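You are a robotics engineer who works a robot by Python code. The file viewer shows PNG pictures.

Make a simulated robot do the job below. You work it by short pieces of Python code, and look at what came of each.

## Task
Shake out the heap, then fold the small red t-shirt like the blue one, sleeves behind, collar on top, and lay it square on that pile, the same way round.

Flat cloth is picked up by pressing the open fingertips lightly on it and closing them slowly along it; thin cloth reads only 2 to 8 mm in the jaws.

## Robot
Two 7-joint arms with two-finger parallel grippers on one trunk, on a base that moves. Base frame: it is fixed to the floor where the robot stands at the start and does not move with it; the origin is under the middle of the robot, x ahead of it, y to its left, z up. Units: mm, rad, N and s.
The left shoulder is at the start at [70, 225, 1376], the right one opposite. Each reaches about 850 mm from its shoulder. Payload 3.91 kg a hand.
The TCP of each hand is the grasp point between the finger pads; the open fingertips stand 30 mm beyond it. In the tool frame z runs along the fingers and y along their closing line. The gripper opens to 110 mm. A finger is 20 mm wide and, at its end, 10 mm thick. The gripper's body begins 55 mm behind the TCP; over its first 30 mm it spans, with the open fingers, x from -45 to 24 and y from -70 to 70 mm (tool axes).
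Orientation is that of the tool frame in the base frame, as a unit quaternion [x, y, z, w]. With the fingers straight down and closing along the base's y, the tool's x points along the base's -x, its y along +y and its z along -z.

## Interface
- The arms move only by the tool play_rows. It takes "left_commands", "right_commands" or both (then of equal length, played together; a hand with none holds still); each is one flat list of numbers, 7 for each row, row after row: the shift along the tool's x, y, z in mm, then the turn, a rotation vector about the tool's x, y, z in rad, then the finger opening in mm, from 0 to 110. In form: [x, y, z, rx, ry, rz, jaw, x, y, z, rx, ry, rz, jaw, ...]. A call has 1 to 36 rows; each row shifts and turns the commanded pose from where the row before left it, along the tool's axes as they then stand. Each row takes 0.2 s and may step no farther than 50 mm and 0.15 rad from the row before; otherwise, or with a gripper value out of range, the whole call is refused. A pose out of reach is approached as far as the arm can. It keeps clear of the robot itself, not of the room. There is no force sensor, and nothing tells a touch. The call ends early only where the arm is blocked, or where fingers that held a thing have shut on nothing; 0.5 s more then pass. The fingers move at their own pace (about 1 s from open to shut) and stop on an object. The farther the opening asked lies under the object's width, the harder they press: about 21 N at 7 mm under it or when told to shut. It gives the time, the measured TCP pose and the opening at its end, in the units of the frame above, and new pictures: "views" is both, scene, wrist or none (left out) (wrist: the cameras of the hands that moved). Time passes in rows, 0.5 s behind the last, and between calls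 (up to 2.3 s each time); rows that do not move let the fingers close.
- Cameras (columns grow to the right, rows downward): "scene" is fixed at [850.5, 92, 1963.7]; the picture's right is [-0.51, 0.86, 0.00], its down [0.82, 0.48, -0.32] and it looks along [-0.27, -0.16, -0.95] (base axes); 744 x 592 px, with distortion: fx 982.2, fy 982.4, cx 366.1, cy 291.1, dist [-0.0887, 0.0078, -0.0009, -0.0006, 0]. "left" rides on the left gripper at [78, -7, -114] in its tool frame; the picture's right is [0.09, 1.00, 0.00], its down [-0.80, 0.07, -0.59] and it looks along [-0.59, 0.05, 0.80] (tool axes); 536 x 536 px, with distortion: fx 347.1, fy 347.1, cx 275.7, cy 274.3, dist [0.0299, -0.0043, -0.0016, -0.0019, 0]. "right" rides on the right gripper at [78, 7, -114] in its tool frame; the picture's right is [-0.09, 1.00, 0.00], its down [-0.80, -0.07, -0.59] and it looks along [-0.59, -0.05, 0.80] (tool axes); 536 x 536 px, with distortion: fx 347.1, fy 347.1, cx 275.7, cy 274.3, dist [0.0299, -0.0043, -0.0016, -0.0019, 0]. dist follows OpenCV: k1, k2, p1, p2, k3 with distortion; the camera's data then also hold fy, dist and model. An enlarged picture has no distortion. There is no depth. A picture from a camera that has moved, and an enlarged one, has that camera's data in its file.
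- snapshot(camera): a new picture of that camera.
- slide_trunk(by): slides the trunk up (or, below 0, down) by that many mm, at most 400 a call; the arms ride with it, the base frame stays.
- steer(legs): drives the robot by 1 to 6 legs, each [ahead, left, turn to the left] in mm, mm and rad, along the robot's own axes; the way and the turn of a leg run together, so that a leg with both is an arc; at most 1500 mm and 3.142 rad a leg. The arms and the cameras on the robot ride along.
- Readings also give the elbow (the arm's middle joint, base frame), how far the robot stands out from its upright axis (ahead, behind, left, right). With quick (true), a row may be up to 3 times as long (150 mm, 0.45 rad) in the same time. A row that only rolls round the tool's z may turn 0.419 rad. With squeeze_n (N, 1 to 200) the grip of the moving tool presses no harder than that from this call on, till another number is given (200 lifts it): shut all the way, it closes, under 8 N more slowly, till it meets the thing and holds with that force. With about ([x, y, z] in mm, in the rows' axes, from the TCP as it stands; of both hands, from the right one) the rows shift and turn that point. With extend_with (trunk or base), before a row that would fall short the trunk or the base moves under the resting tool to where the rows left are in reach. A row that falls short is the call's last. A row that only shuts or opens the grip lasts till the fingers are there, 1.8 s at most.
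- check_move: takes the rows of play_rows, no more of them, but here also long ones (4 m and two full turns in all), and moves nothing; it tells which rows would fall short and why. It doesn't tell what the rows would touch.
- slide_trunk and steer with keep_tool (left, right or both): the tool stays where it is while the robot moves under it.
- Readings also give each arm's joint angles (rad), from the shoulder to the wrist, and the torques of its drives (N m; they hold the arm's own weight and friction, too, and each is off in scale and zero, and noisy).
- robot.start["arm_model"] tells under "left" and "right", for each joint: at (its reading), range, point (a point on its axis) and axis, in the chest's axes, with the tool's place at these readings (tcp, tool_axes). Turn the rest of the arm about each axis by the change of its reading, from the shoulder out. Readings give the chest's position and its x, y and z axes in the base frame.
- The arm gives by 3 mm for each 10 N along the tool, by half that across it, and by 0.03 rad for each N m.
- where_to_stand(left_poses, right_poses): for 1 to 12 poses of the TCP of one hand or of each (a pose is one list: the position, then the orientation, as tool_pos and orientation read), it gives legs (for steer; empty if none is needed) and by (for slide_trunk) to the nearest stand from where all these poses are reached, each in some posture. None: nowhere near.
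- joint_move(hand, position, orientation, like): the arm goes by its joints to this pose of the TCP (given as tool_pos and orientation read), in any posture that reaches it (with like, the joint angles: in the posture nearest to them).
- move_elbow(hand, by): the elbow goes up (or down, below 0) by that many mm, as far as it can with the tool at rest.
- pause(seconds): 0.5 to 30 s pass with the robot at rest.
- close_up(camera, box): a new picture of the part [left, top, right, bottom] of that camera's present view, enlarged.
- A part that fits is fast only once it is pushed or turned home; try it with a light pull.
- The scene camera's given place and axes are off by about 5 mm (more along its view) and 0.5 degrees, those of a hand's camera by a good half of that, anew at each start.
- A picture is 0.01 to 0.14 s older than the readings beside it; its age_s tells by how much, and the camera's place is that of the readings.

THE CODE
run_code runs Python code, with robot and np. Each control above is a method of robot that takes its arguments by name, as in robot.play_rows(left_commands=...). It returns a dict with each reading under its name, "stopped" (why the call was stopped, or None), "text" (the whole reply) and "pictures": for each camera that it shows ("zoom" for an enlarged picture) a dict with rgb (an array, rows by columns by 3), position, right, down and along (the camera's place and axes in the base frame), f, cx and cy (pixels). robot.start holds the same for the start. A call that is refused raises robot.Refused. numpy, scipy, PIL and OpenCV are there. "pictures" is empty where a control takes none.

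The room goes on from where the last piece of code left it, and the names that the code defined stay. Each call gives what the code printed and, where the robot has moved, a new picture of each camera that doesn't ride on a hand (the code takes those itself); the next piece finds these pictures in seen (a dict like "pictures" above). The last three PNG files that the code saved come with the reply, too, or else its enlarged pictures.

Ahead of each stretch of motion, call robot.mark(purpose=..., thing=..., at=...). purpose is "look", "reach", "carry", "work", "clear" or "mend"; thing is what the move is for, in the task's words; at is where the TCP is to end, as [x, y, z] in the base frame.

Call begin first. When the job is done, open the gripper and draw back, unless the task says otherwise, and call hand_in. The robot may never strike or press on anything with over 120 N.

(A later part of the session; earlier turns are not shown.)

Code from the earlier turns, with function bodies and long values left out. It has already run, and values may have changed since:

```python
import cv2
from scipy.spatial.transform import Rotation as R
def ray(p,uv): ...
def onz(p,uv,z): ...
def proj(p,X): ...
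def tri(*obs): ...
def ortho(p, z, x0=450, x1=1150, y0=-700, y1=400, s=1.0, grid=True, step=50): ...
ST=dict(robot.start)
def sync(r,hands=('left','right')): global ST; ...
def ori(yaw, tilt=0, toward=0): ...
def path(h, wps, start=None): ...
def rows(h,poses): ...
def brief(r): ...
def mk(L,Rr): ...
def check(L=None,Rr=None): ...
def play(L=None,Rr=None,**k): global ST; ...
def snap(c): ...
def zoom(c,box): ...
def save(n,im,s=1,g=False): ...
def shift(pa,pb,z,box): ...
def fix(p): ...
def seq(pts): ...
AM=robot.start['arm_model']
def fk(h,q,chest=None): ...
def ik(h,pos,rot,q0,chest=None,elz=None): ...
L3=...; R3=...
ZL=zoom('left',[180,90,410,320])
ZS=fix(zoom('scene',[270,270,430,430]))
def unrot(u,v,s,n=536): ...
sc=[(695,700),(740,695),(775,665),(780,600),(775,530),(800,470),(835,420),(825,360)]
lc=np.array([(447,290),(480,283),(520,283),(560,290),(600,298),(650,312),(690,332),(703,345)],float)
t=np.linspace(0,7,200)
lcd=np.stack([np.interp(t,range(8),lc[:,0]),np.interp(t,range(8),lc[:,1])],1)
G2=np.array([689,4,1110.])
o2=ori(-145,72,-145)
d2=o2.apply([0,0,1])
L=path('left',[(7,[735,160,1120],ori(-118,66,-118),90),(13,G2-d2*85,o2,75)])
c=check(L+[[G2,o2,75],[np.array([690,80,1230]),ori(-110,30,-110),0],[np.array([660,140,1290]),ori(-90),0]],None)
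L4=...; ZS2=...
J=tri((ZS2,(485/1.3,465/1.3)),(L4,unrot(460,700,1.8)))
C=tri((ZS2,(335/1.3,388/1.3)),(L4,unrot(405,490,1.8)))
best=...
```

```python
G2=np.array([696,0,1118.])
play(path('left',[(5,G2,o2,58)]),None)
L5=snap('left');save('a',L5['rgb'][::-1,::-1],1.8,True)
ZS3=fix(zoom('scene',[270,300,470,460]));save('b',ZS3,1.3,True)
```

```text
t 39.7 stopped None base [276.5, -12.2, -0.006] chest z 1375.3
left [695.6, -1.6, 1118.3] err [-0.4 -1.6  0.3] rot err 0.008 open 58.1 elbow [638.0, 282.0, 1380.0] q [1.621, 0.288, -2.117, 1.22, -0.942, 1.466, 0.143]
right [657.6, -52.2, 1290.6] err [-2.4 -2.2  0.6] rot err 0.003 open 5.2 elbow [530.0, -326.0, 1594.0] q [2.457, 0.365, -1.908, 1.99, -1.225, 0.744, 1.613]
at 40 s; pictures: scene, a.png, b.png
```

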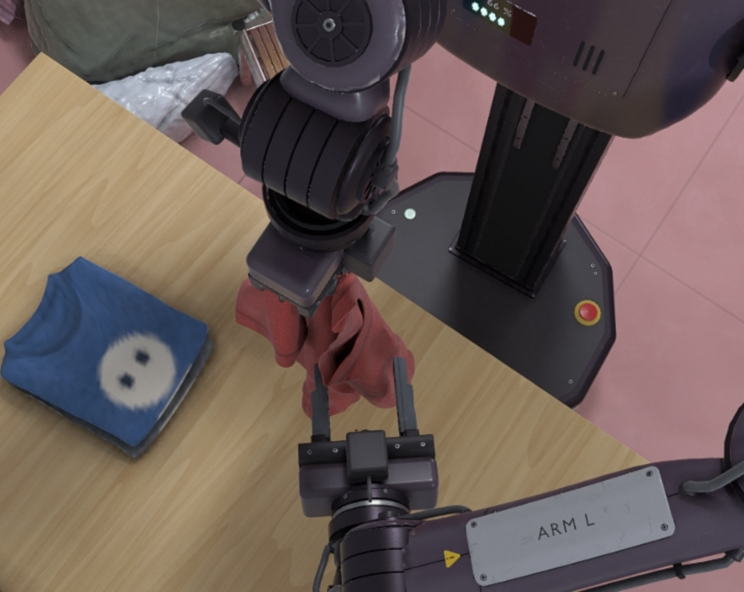

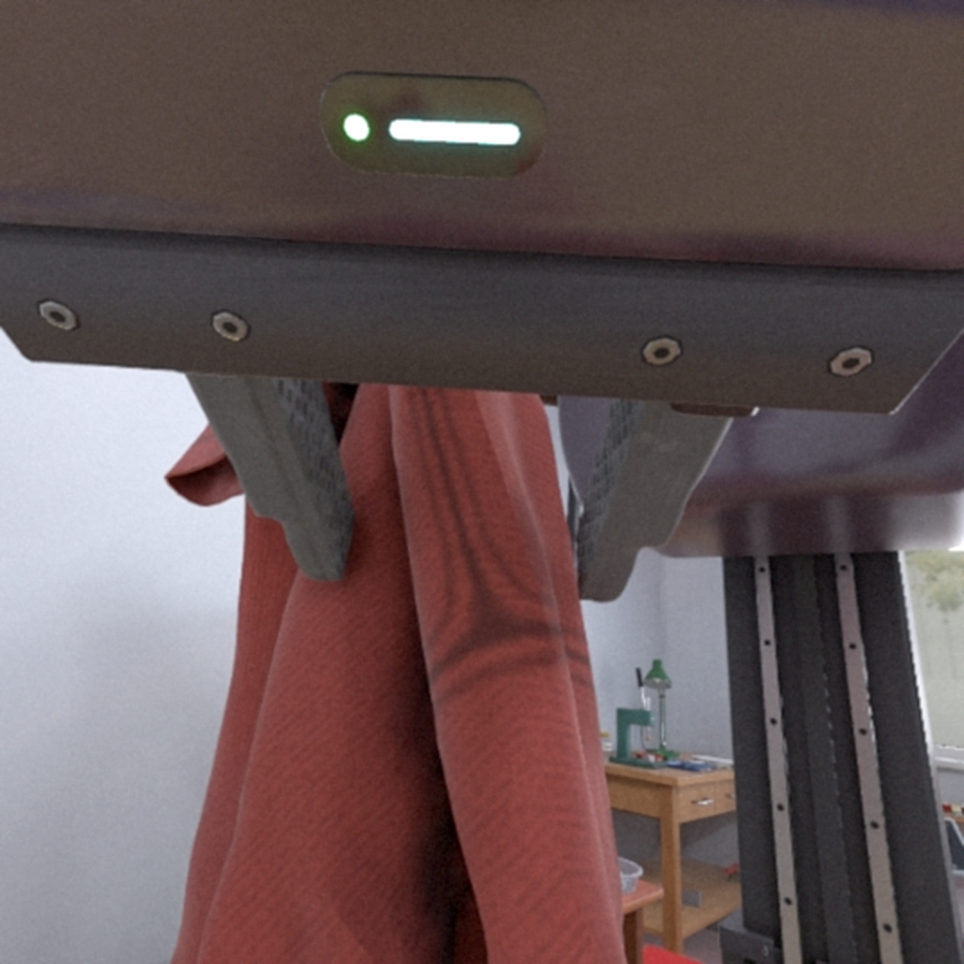

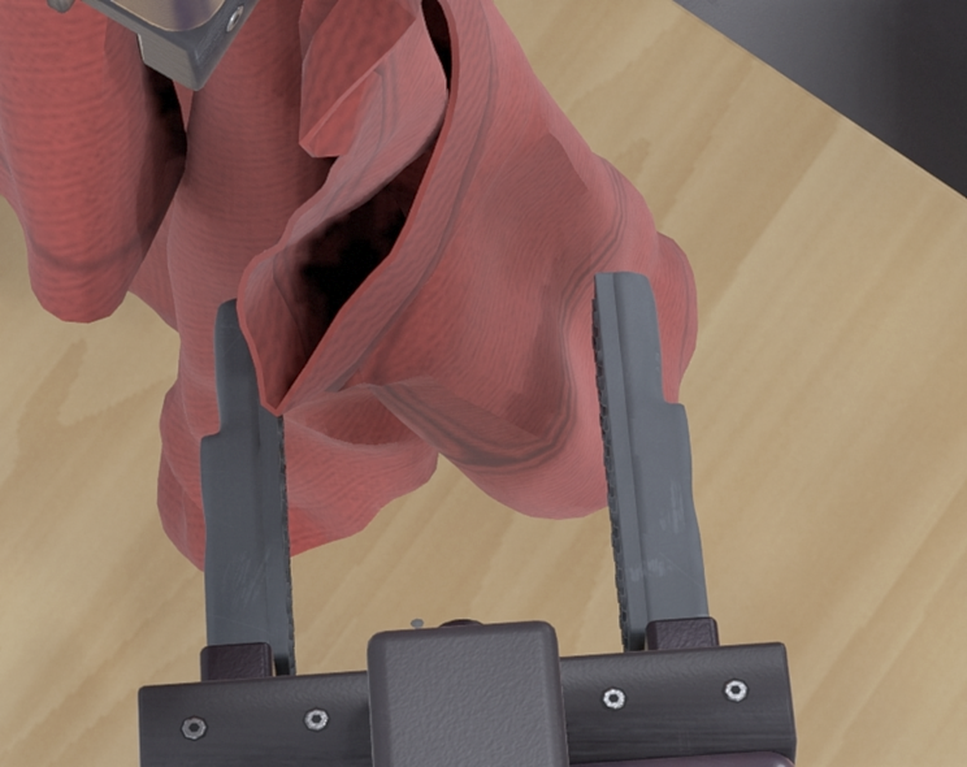

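```python
play(path('left',[(1,None,None,0)]),None)
L5=snap('left');save('a',L5['rgb'][::-1,::-1],1.2,True)
if ST['left_opening']>2:
    L=path('left',[(6,[700,70,1175],ori(-120,48,-120),0),(15,[680,110,1265],ori(-90),0)])
    Rr=path('right',[(6,[665,-62,1282],None,0),(15,[680,-80,1265],ori(90),0)])
    c=check(L,Rr)
    if 'short' not in c['text']:
        robot.mark(purpose='work',thing='shake out the red t-shirt',at=[680,110,1265])
        play(L,Rr)
        R3=snap('right');L3=snap('left');save('b',np.hstack([L3['rgb'],R3['rgb']]),1.4,True)
```

```text
t 42.1 stopped None base [276.5, -12.2, -0.006] chest z 1375.3
left [695.6, -0.8, 1117.2] err [-0.4 -0.8 -0.8] rot err 0.006 open 3.0 elbow [638.0, 281.0, 1379.0] q [1.62, 0.286, -2.122, 1.216, -0.941, 1.471, 0.141]
right [657.5, -52.3, 1290.6] err [-2.5 -2.3  0.6] rot err 0.006 open 5.2 elbow [530.0, -326.0, 1594.0] q [2.459, 0.365, -1.908, 1.99, -1.225, 0.744, 1.613]
left_commands 15 max step 17.2 turn 0.109
right_commands 15 max step 3.6 turn 0.000
every row is in reach
t 46.1 stopped None base [276.5, -12.2, -0.006] chest z 1375.6
left [678.5, 107.4, 1265.0] err [-1.5 -2.6  0. ] rot err 0.009 open 3.0 elbow [531.0, 364.0, 1559.0] q [2.379, 0.585, -1.965, 2.049, -1.349, 0.616, 1.398]
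right [677.4, -83.1, 1265.6] err [-2.6 -3.1  0.6] rot err 0.004 open 5.2 elbow [535.0, -344.0, 1581.0] q [2.419, 0.428, -1.991, 2.0, -1.211, 0.668, 1.529]
at 47 s; pictures: scene, a.png, b.png
```

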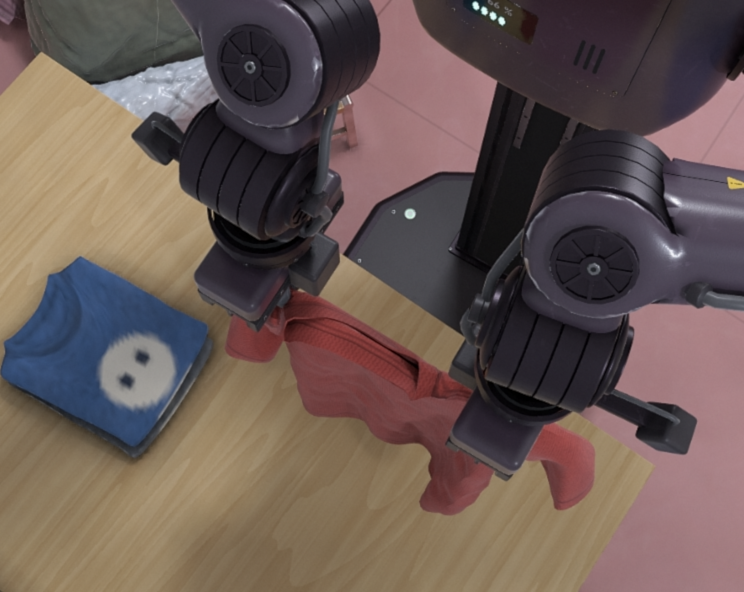

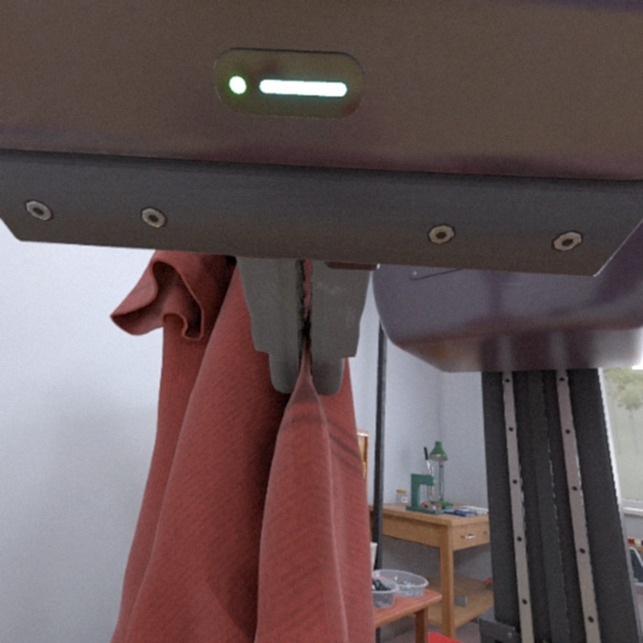

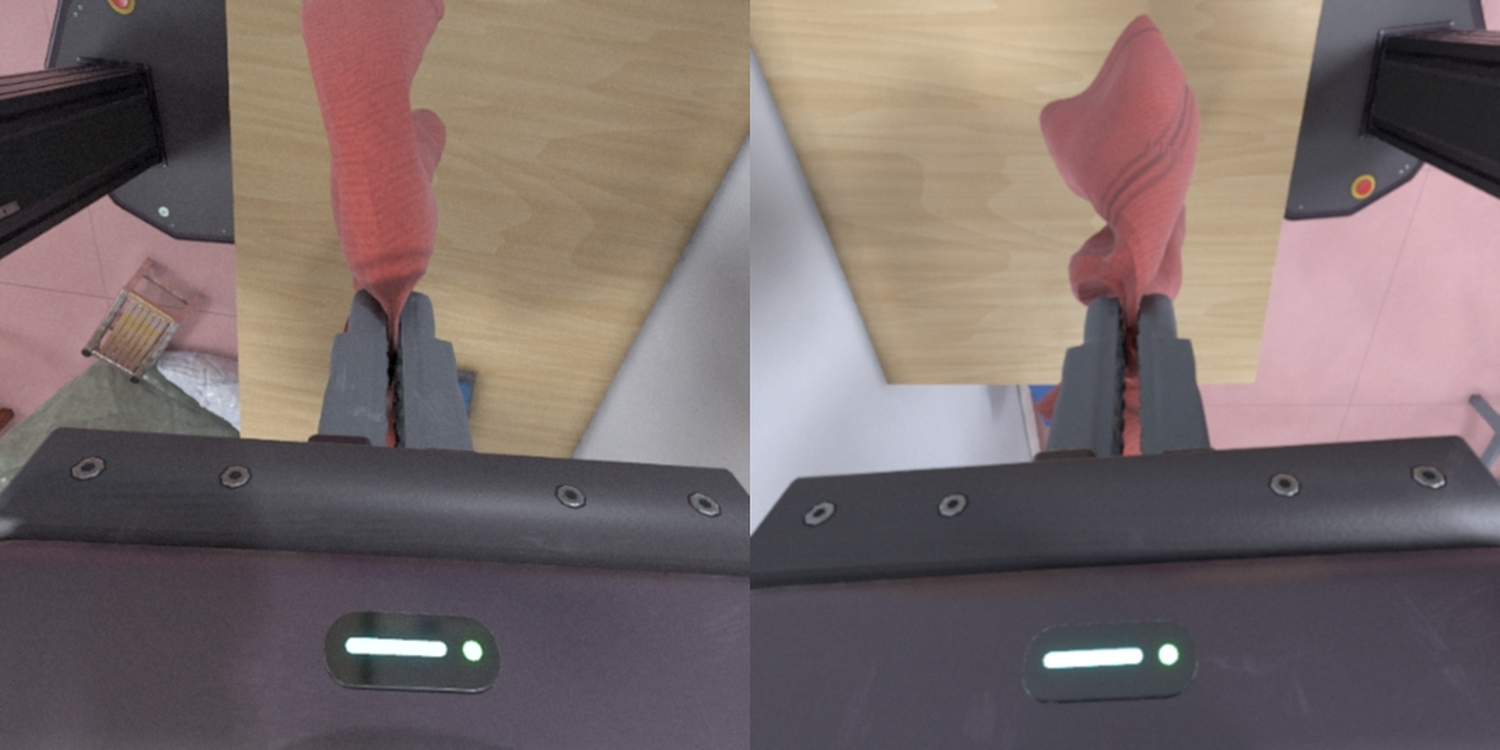

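```python
ZS4=fix(zoom('scene',[215,270,445,450]));save('a',ZS4,1.5,True)
ZS5=fix(zoom('scene',[380,350,610,530]));save('b',ZS5,1.5,True)
print(ST['left_joint torques'],ST['right_joint torques'])
```

```text
[16.29, -0.57, 6.66, -3.94, -0.32, -0.05, 0.0] [11.18, 0.63, 4.89, -5.01, -0.18, -0.01, -0.02]
at 48 s; pictures: a.png, b.png
```

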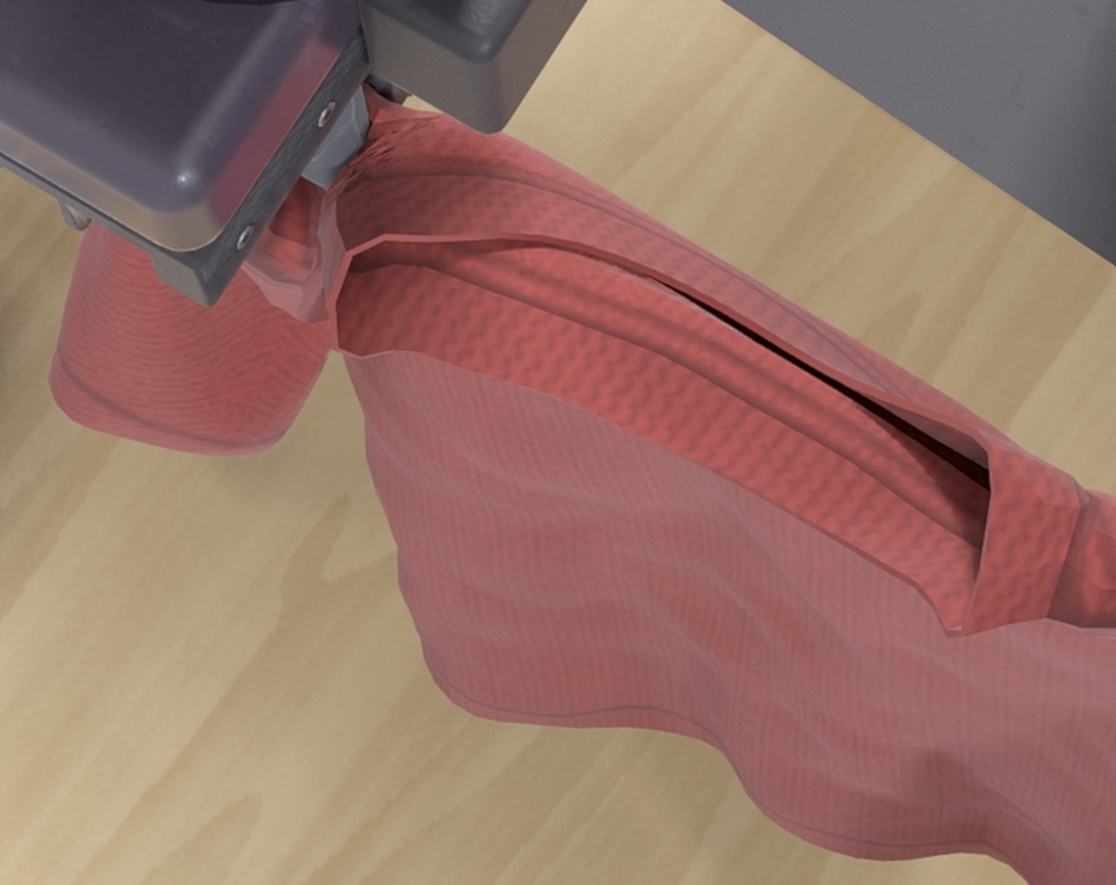

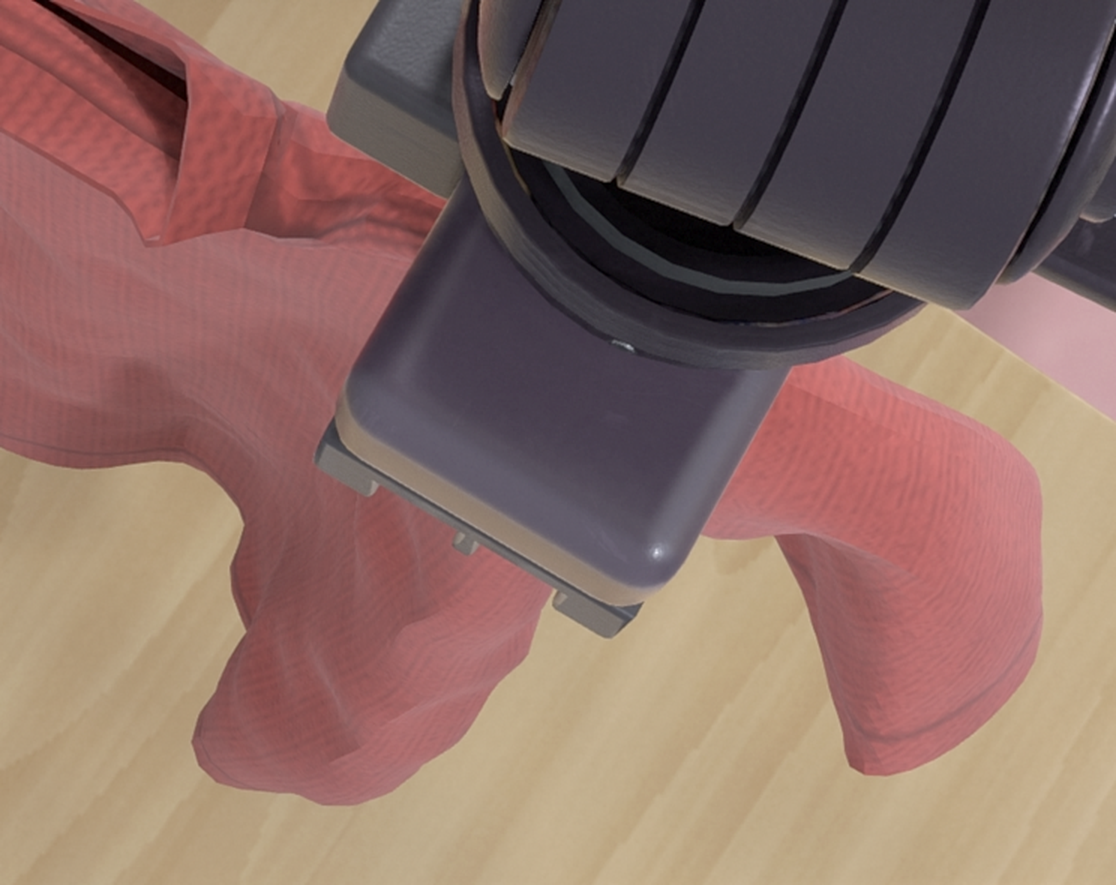

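```python
def both(w):
    # w: (row,x,z,tilt,yl,yr)
    return (path('left',[(i,[x,yl,z],ori(-90,t,0),0) for i,x,z,t,yl,yr in w]),path('right',[(i,[x,yr,z],ori(90,t,0),0) for i,x,z,t,yl,yr in w]))
LAY=[(9,965,1220,30,131,-61),(13,885,1160,30,131,-61),(20,700,965,38,131,-61),(25,595,845,45,131,-61),(29,548,810,45,131,-61)]
c=check(*both(LAY))
SH=[(1,730,1300,8,114,-76),(2,670,1235,0,116,-74),(3,740,1300,10,118,-72),(4,680,1235,0,120,-70),(5,750,1300,10,122,-68),(6,700,1250,5,124,-66)]
robot.mark(purpose='work',thing='shake out the red t-shirt',at=[700,124,1250])
play(*both(SH),quick=True)
R3=snap('right');L3=snap('left');save('b',np.hstack([L3['rgb'],R3['rgb']]),1.4,True)
```

```text
left_commands 29 max step 63.2 turn 0.058
right_commands 29 max step 63.2 turn 0.058
every row is in reach
t 49.9 stopped None base [276.4, -12.2, -0.006] chest z 1375.5
left [698.5, 122.7, 1250.0] err [-1.5 -1.3  0. ] rot err 0.007 open 2.6 elbow [516.0, 365.0, 1571.0] q [2.466, 0.585, -2.126, 2.082, -1.203, 0.538, 1.41]
right [697.6, -67.4, 1250.7] err [-2.4 -1.4  0.7] rot err 0.003 open 4.8 elbow [546.0, -330.0, 1577.0] q [2.381, 0.377, -2.0, 1.977, -1.176, 0.552, 1.562]
at 51 s; pictures: scene, b.png
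```

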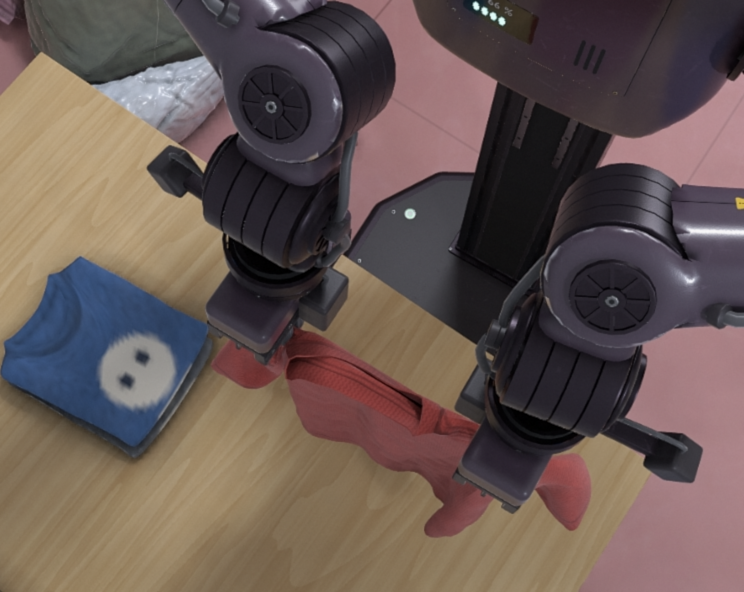

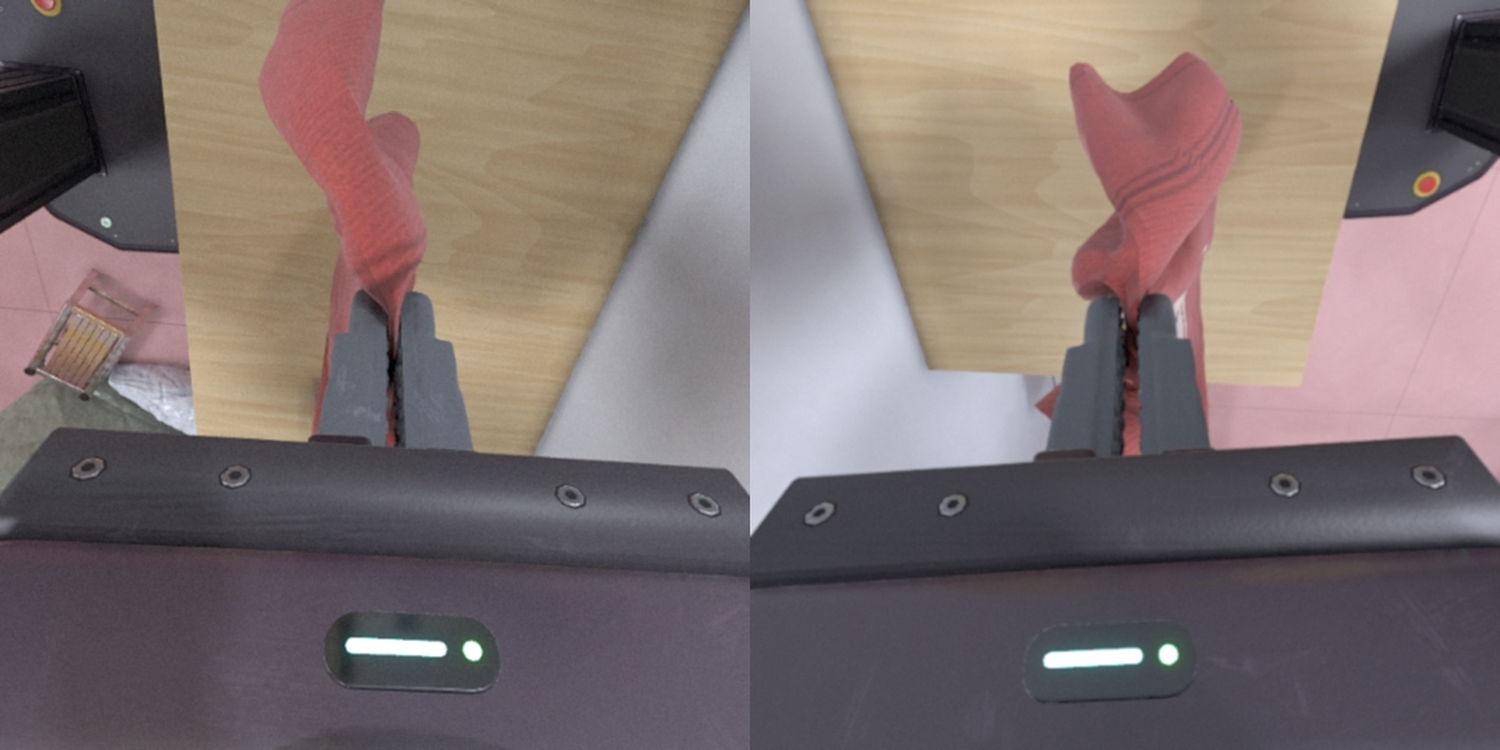

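```python
LAY=[(3,790,1245,14,127,-64),(9,965,1220,30,131,-61),(13,885,1160,30,131,-61),(20,700,965,38,131,-61),(25,595,845,45,131,-61),(29,548,810,45,131,-61)]
L,Rr=both(LAY);c=check(L,Rr)
robot.mark(purpose='work',thing='lay the red t-shirt flat',at=[548,131,810])
play(L,Rr)
R3=snap('right');L3=snap('left');save('b',np.hstack([L3['rgb'],R3['rgb']]),1.4,True)
S=fix(snap('scene'));save('a',ortho(S,768,450,1050,-350,350,s=1.5))
```

```text
left_commands 29 max step 41.6 turn 0.052
right_commands 29 max step 41.6 turn 0.052
every row is in reach
t 58.8 stopped None base [276.5, -12.2, -0.006] chest z 1375.6
left [547.2, 132.5, 809.7] err [-0.8  1.5 -0.3] rot err 0.007 open 2.6 elbow [489.0, 354.0, 1152.0] q [0.625, 0.531, -2.431, 1.658, 1.311, -1.049, -0.436]
right [546.0, -61.6, 810.3] err [-2.  -0.6  0.3] rot err 0.007 open 3.3 elbow [577.0, -220.0, 1187.1] q [0.941, -0.016, -2.468, 1.606, -0.956, -1.445, 1.857]
at 60 s; pictures: scene, b.png, a.png
```

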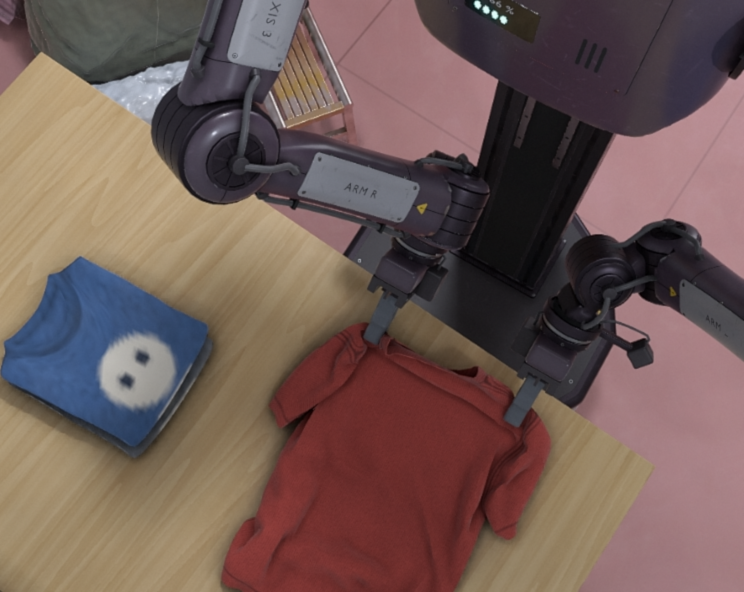

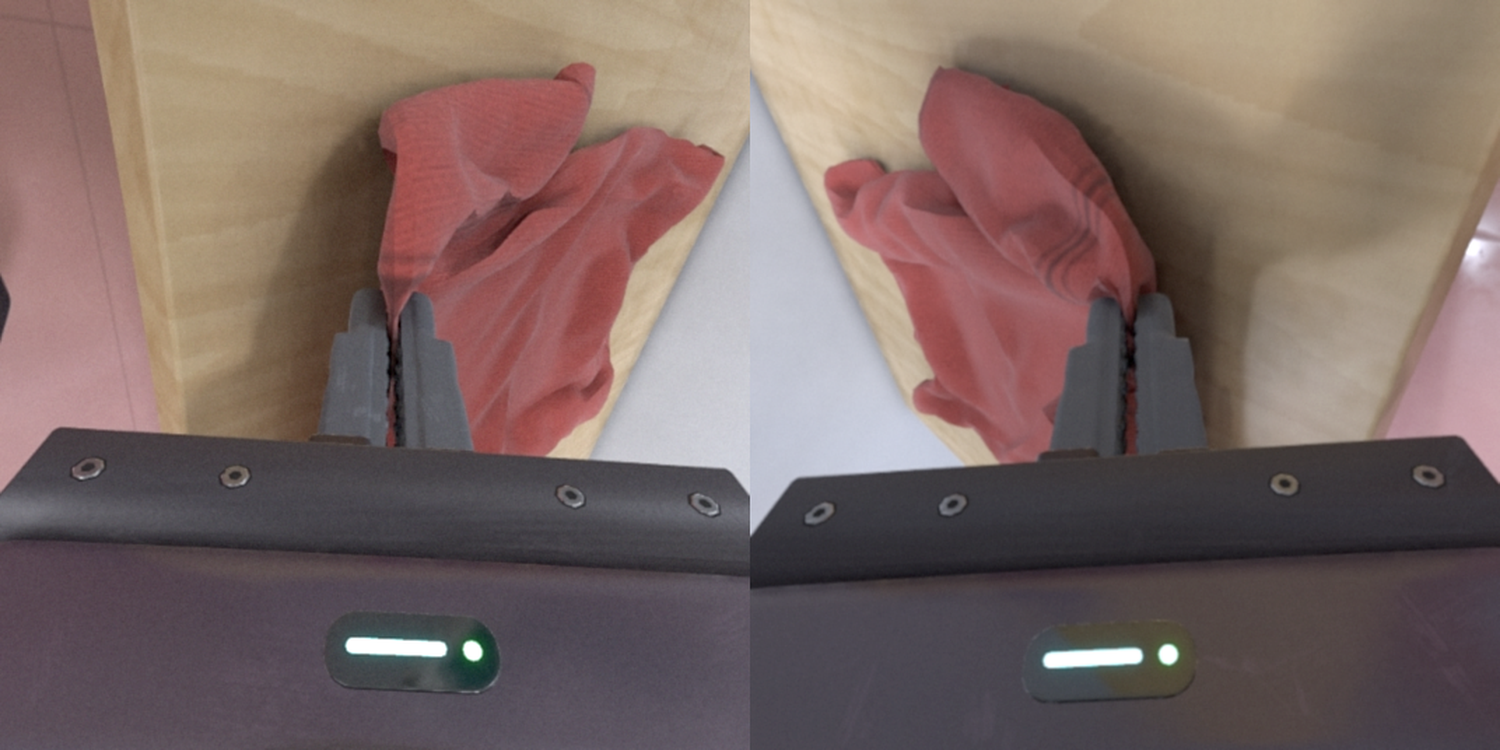

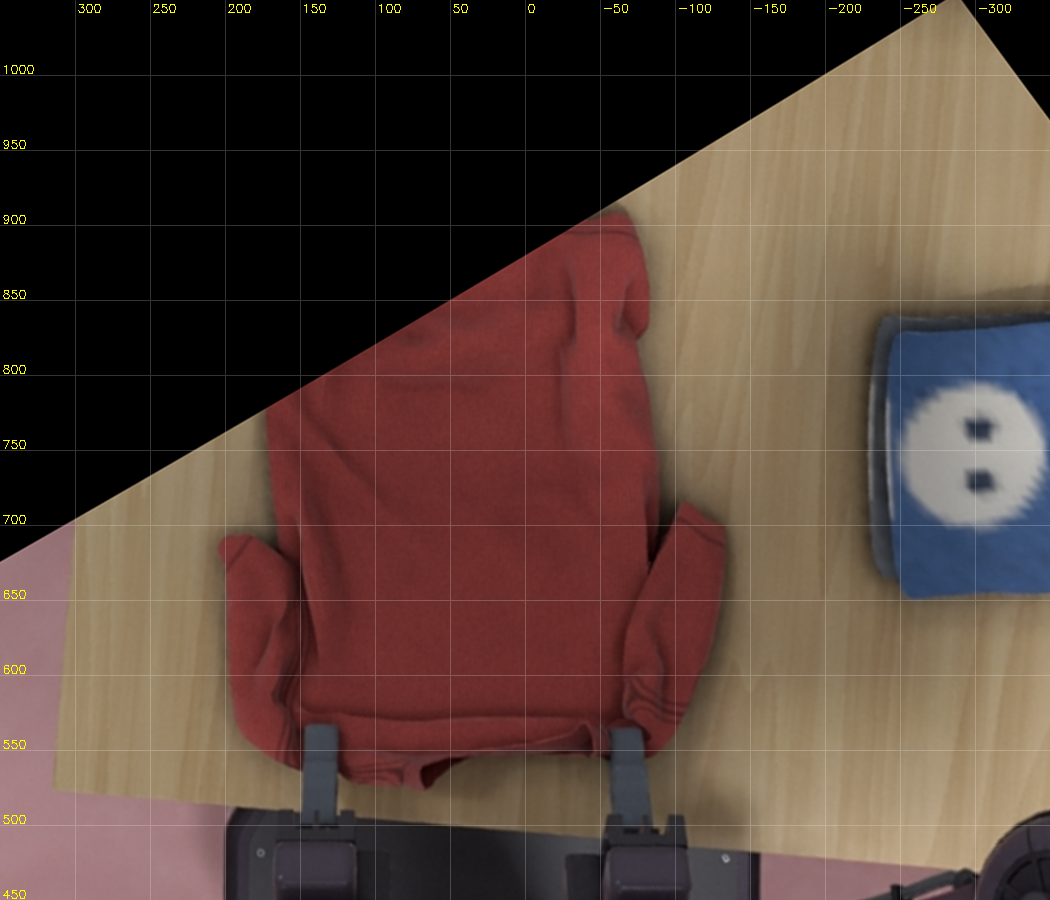

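```python
brief(ST)
A=fix(zoom('scene',[205,400,445,592]));save('a',A,1.5,True)
B=fix(zoom('scene',[380,380,620,572]));save('b',B,1.5,True)
C=fix(zoom('scene',[260,295,460,455]));save('c',C,1.5,True)
```

```text
t 58.8 stopped None base [276.5, -12.2, -0.006] chest z 1375.6
left [547.2, 132.5, 809.7] err [-0.8  1.5 -0.3] rot err 0.007 open 2.6 elbow [489.0, 354.0, 1152.0] q [0.625, 0.531, -2.431, 1.658, 1.311, -1.049, -0.436]
right [546.0, -61.6, 810.3] err [-2.  -0.6  0.3] rot err 0.007 open 3.3 elbow [577.0, -220.0, 1187.1] q [0.941, -0.016, -2.468, 1.606, -0.956, -1.445, 1.857]
at 60 s; pictures: a.png, b.png, c.png
```

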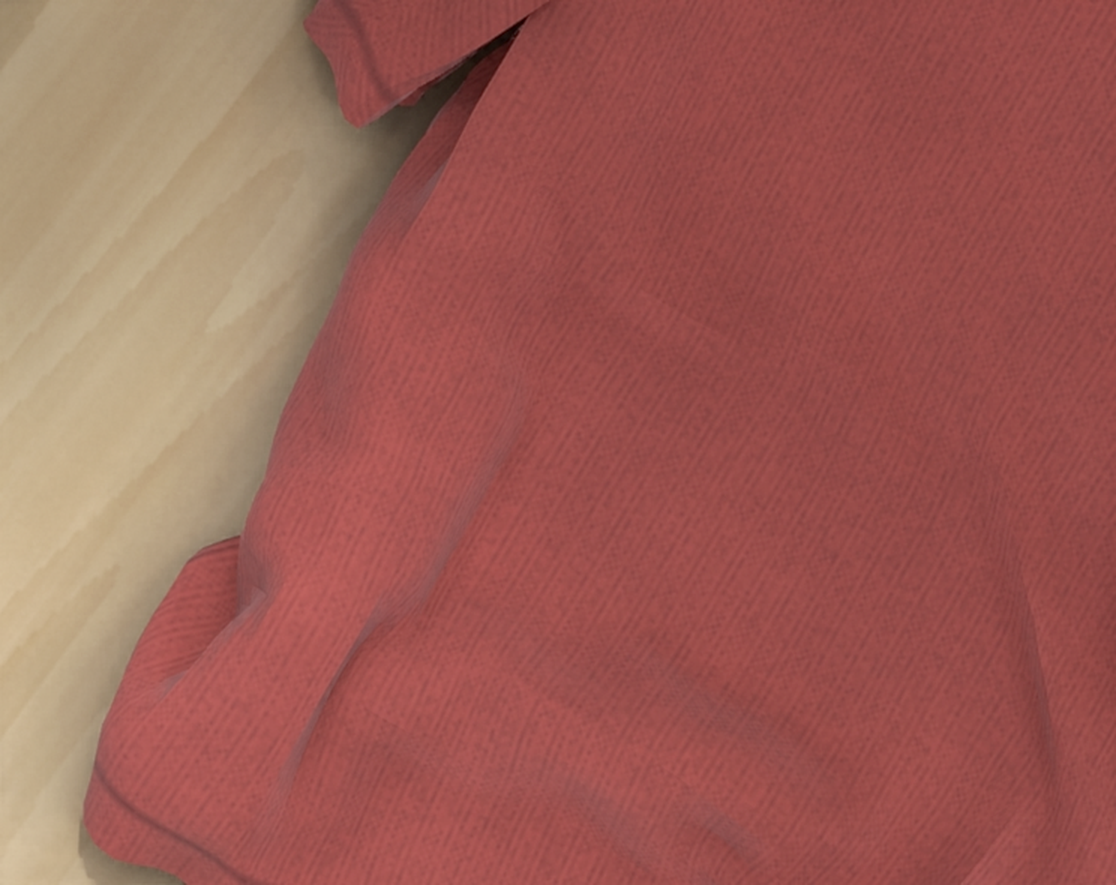

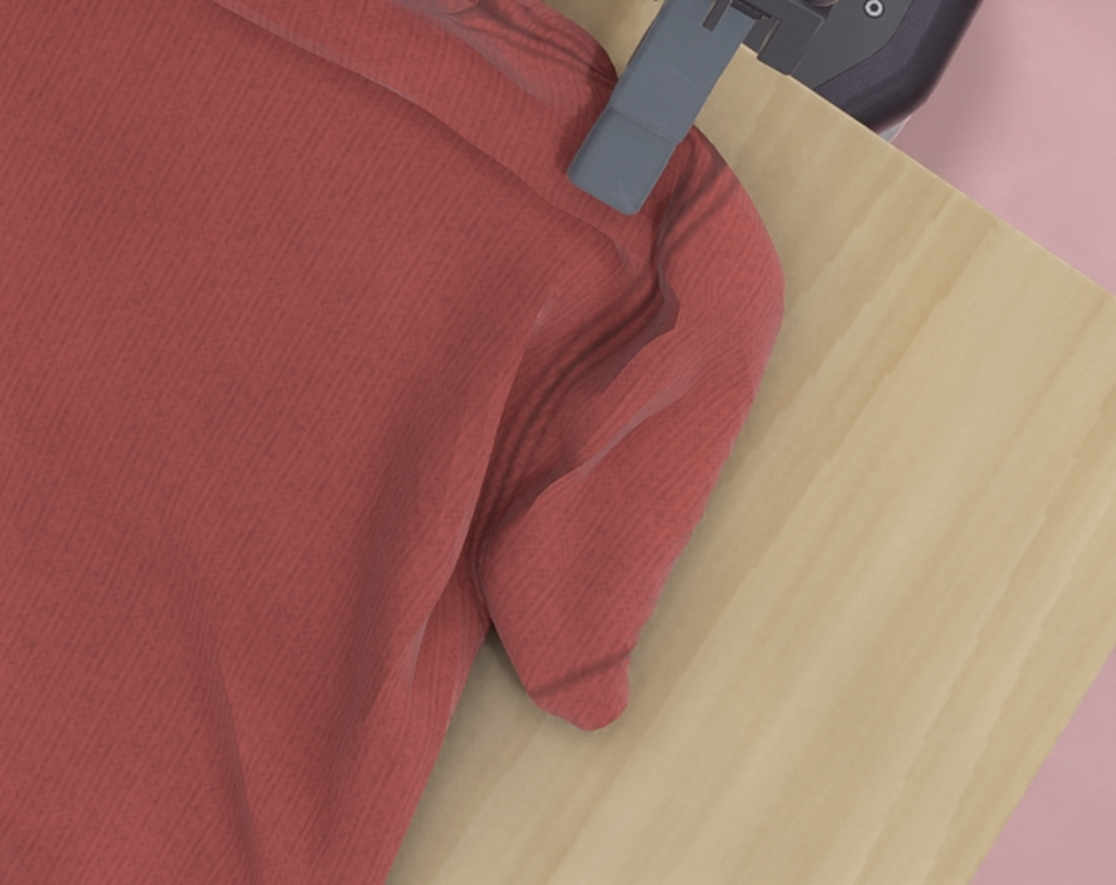

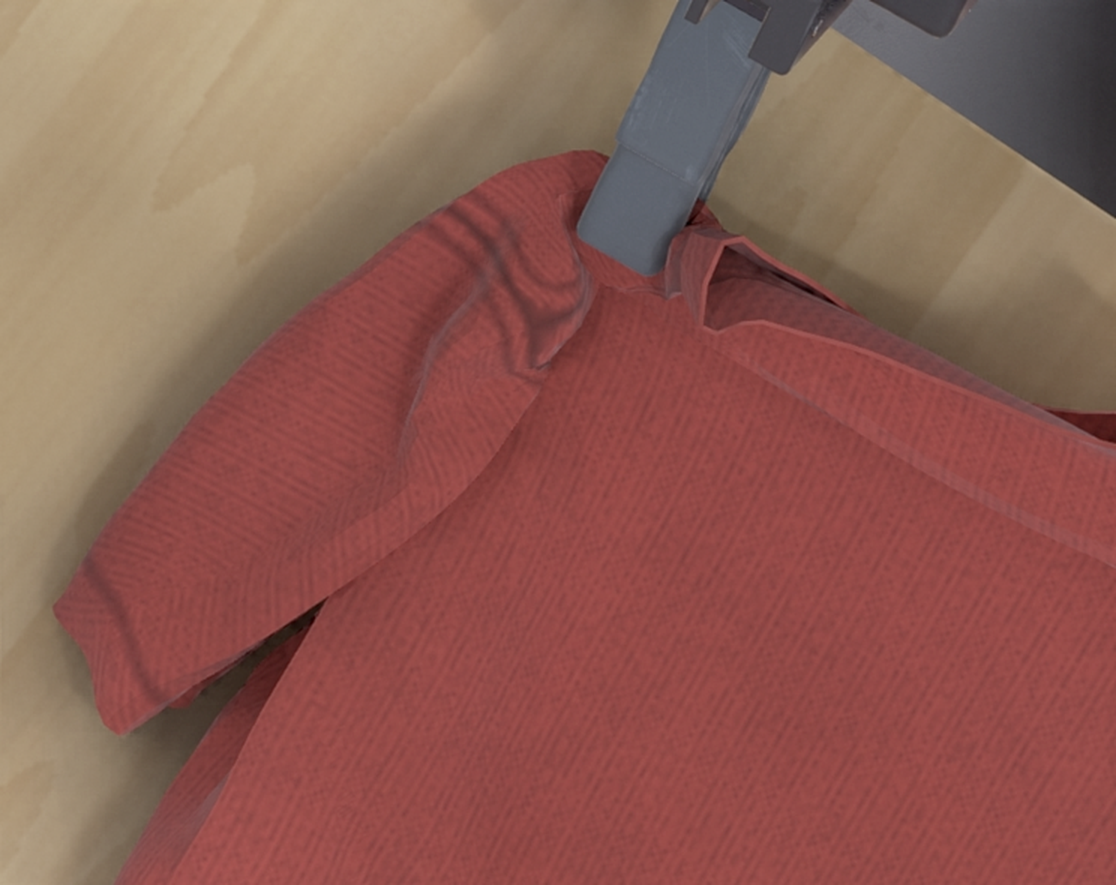

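```python
import time
L=path('left',[(1,None,None,32),(5,[505,135,850],None,40),(12,[540,175,960],ori(-55,22,0),50)])
Rr=path('right',[(1,None,None,32),(5,[505,-65,850],None,40),(12,[540,-130,960],ori(55,22,0),50)])
L2=path('left',[(10,[790,170,1000],ori(0),50)],L[-1]);R2_=path('right',[(10,[770,-110,1000],ori(0),50)],Rr[-1])
c=check(L+L2,Rr+R2_)
robot.mark(purpose='clear',thing='red t-shirt',at=[540,175,960])
play(L,Rr)
S=fix(snap('scene'));save('a',ortho(S,768,450,1050,-350,350,s=1.5))
C=fix(zoom('scene',[250,295,570,550]));save('c',C,1.5,True)
```

```text
left_commands 22 max step 25.3 turn 0.104
right_commands 22 max step 26.9 turn 0.104
right hand would fall short: row 17, 18, 19, 20, 21, 22 (row 17: the arm would meet the robot's body; short by 19.0 mm and 0.087 rad; another posture of the arm reaches the last pose; with extend_with the robot looks for a place from which the rows are in reach)
t 68.4 stopped None base [276.5, -12.2, -0.006] chest z 1375.3
left [538.9, 175.9, 959.9] err [-1.1  0.9 -0.1] rot err 0.006 open 49.6 elbow [315.0, 483.0, 1245.0] q [-0.347, 1.154, -0.696, 2.438, -0.223, -1.166, 0.497]
right [538.5, -130.9, 960.0] err [-1.5 -0.9  0. ] rot err 0.003 open 48.5 elbow [368.0, -445.0, 1160.0] q [0.059, 0.822, -0.929, 2.34, -1.054, -1.388, 1.23]
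at 68 s; pictures: scene, a.png, c.png
```

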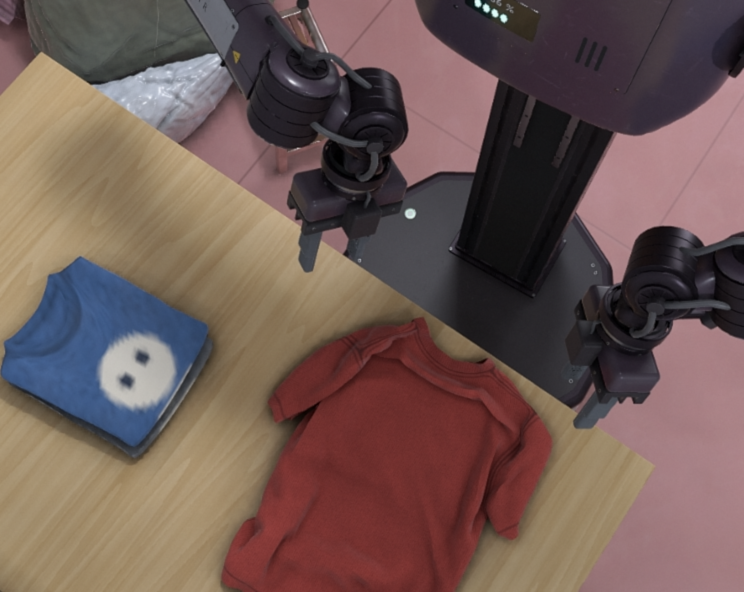

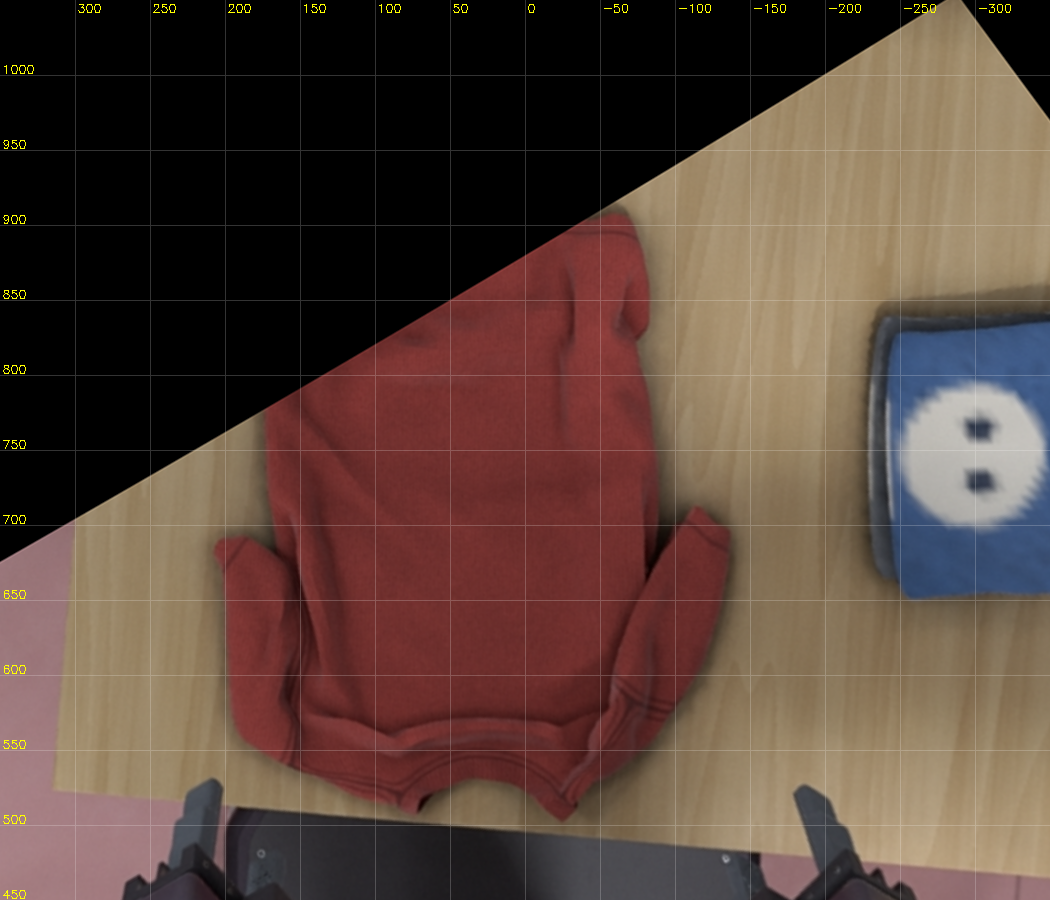

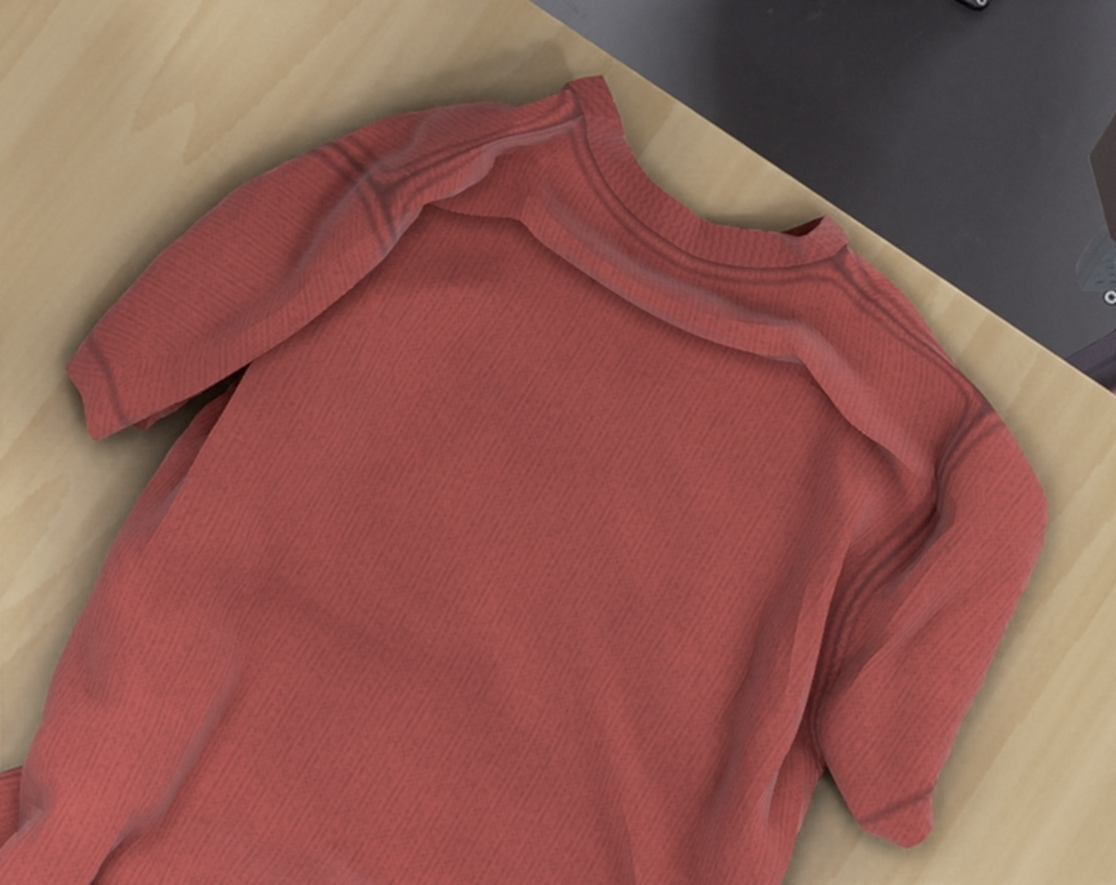

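```python
def best_posture(h,pos,rot,chest=None,elz=None,verbose=True):
    rg=np.array(AM[h]['range']);res=[]
    cz=(ST['chest position'][2] if chest is None else chest[0][2])
    for seed in([0.8,0.7,-1.0,1.5,-1.0,-0.6,1.5],[1.4,0.5,-1.9,1.2,-1.0,0,2.3],[1.2,0.5,-1.7,1.2,-1.0,-0.3,-0.5]):
        for ez in ([cz-200,cz-120,cz-50,cz+30] if elz is None else [elz]):
            q,e,el=ik(h,np.array(pos,float),rot,np.array(seed),chest,ez)
            if e<1: res.append((np.minimum(q-rg[:,0],rg[:,1]-q).min(),q,el))
    if not res: print(h,'no posture');return None
    m,q,el=max(res,key=lambda x:x[0])
    if verbose: print(h,np.round(q,2),'margin %.2f'%m,'elbow',el.round())
    return q
def jmove(h,pos,rot,like):
    r=robot.joint_move(hand=h,position=[float(v) for v in pos],orientation=[float(v) for v in rot.as_quat()],like=[float(v) for v in like])
    sync(r);brief(r);return r
qr=best_posture('right',[840,-100,1090],ori(0));ql=best_posture('left',[860,150,1120],ori(0))
```

```text
right [ 1.69  0.26 -1.86  1.19 -1.37  0.21  2.49] margin 0.10 elbow [ 634. -294. 1405.]
left [ 1.72  0.4  -1.83  1.15 -1.45  0.2   2.33] margin 0.02 elbow [ 625.  314. 1413.]
at 68 s; pictures: none, as the robot has not moved
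```

```python
def chest_at(x,y,hd,z):
    Rz=R.from_euler('z',hd,degrees=True).as_matrix()
    return (np.array([x,y,0])+Rz@np.array([4.7,-1.2,0])+[0,0,z],Rz)
for z in (1376,1300,1256):
    print(z);ch=chest_at(276,-12,0,z)
    best_posture('right',[835,-80,795],ori(0),ch);best_posture('left',[910,180,795],ori(0,20,0),ch)
    best_posture('right',[850,-100,950],ori(0,10,0),ch);best_posture('left',[870,160,970],ori(0,10,0),ch)
check(path('left',[(12,[870,160,1060],ori(0,10,0),50)]),path('right',[(6,[700,-200,1040],ori(30,10,0),50),(12,[850,-100,1040],ori(0,10,0),50)]))
```

```text
1376
right [ 0.77 -0.1  -0.56  0.34 -0.6  -0.97  0.99] margin 0.30 elbow [ 566. -198. 1176.]
left [ 0.79  0.19 -0.94  0.47 -0.54 -0.53  1.16] margin 0.43 elbow [ 566.  253. 1176.]
right [ 1.42  0.27 -1.92  1.16 -1.05 -0.12  2.49] margin 0.42 elbow [ 636. -300. 1326.]
left [ 1.4   0.47 -1.8   1.18 -1.1  -0.14  2.28] margin 0.36 elbow [ 617.  333. 1326.]
1300
right [ 0.78  0.02 -0.62  0.65 -1.1  -1.07  1.5 ] margin 0.37 elbow [ 570. -232. 1100.]
left [ 1.14  0.4  -1.72  0.88 -0.76 -0.26  2.  ] margin 0.70 elbow [ 604.  311. 1180.]
right [ 1.7   0.27 -2.11  1.35 -1.03  0.08  2.68] margin 0.32 elbow [ 638. -301. 1330.]
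left [ 1.71  0.47 -2.06  1.35 -1.08  0.08  2.47] margin 0.39 elbow [ 620.  334. 1330.]
1256
right [ 1.43  0.06 -2.17  0.93 -0.99  0.23  2.55] margin 0.40 elbow [ 642. -238. 1205.]
left [ 0.73  0.39 -0.71  1.02 -0.9  -0.86  1.38] margin 0.57 elbow [ 546.  314. 1056.]
right [ 1.69  0.33 -1.93  1.37 -1.2   0.03  2.62] margin 0.27 elbow [ 634. -317. 1286.]
left [ 1.7   0.52 -1.88  1.36 -1.24  0.03  2.42] margin 0.22 elbow [ 614.  346. 1286.]
left_commands 12 max step 28.8 turn 0.082
right_commands 12 max step 40.9 turn 0.087
right hand would fall short: row 5, 6, 7, 8, 9, 10, 11, 12 (row 5: the arm would meet the robot's body; short by 27.0 mm and 0.07 rad; another posture of the arm reaches the last pose; with extend_with the robot looks for a place from which the rows are in reach)
at 68 s; pictures: scene
```

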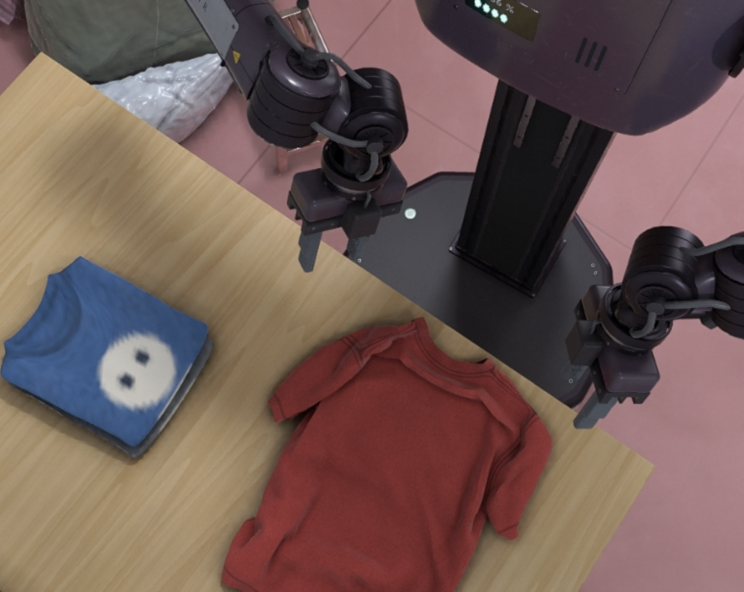

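```python
robot.mark(purpose='reach',thing='right hem corner of the red t-shirt',at=[840,-110,950])
jmove('right',[840,-110,1040],ori(0,8,0),[1.65,0.3,-2.0,1.3,-1.1,0.1,2.55])
robot.mark(purpose='reach',thing='left hem corner of the red t-shirt',at=[860,160,970])
play(path('left',[(11,[860,160,1060],ori(0,8,0),50)]),None)
r=robot.slide_trunk(by=-90);sync(r);brief(r)
R3=snap('right');L3=snap('left');save('b',np.hstack([L3['rgb'][::-1,::-1],R3['rgb'][::-1,::-1]]),1.4,True)
save('a',np.hstack([ortho(L3,768,750,1000,0,260,s=2.5),ortho(R3,768,750,1000,-200,60,s=2.5)]),1,True)
```

```text
t 72.1 stopped None base [276.5, -12.2, -0.006] chest z 1374.4
left [539.6, 176.6, 960.5] err [0. 0. 0.] rot err 0.000 open 49.6 elbow [316.0, 484.0, 1246.0] q [-0.347, 1.161, -0.696, 2.445, -0.222, -1.168, 0.503]
right [839.8, -109.0, 1040.1] err [0. 0. 0.] rot err 0.000 open 48.5 elbow [631.0, -324.0, 1389.0] q [1.646, 0.356, -1.932, 1.374, -1.185, 0.016, 2.597]
t 77.5 stopped None base [276.5, -12.2, -0.006] chest z 1375.1
left [860.6, 158.8, 1058.7] err [ 0.6 -1.2 -1.3] rot err 0.008 open 49.6 elbow [613.0, 351.0, 1371.0] q [1.566, 0.543, -1.735, 1.351, -1.314, -0.072, 2.388]
right [840.2, -110.1, 1039.1] err [ 0.4 -1.1 -1. ] rot err 0.002 open 48.5 elbow [630.0, -326.0, 1390.0] q [1.646, 0.363, -1.93, 1.388, -1.183, 0.007, 2.602]
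t 79.1 stopped None base [276.5, -12.2, -0.006] chest z 1285.5
left [859.1, 159.6, 969.6] err [0. 0. 0.] rot err 0.000 open 49.6 elbow [613.0, 352.0, 1283.0] q [1.573, 0.545, -1.745, 1.356, -1.306, -0.07, 2.393]
right [839.6, -109.9, 950.4] err [0. 0. 0.] rot err 0.000 open 48.5 elbow [630.0, -326.0, 1300.0] q [1.644, 0.361, -1.927, 1.384, -1.185, 0.007, 2.599]
at 79 s; pictures: scene, b.png, a.png
```

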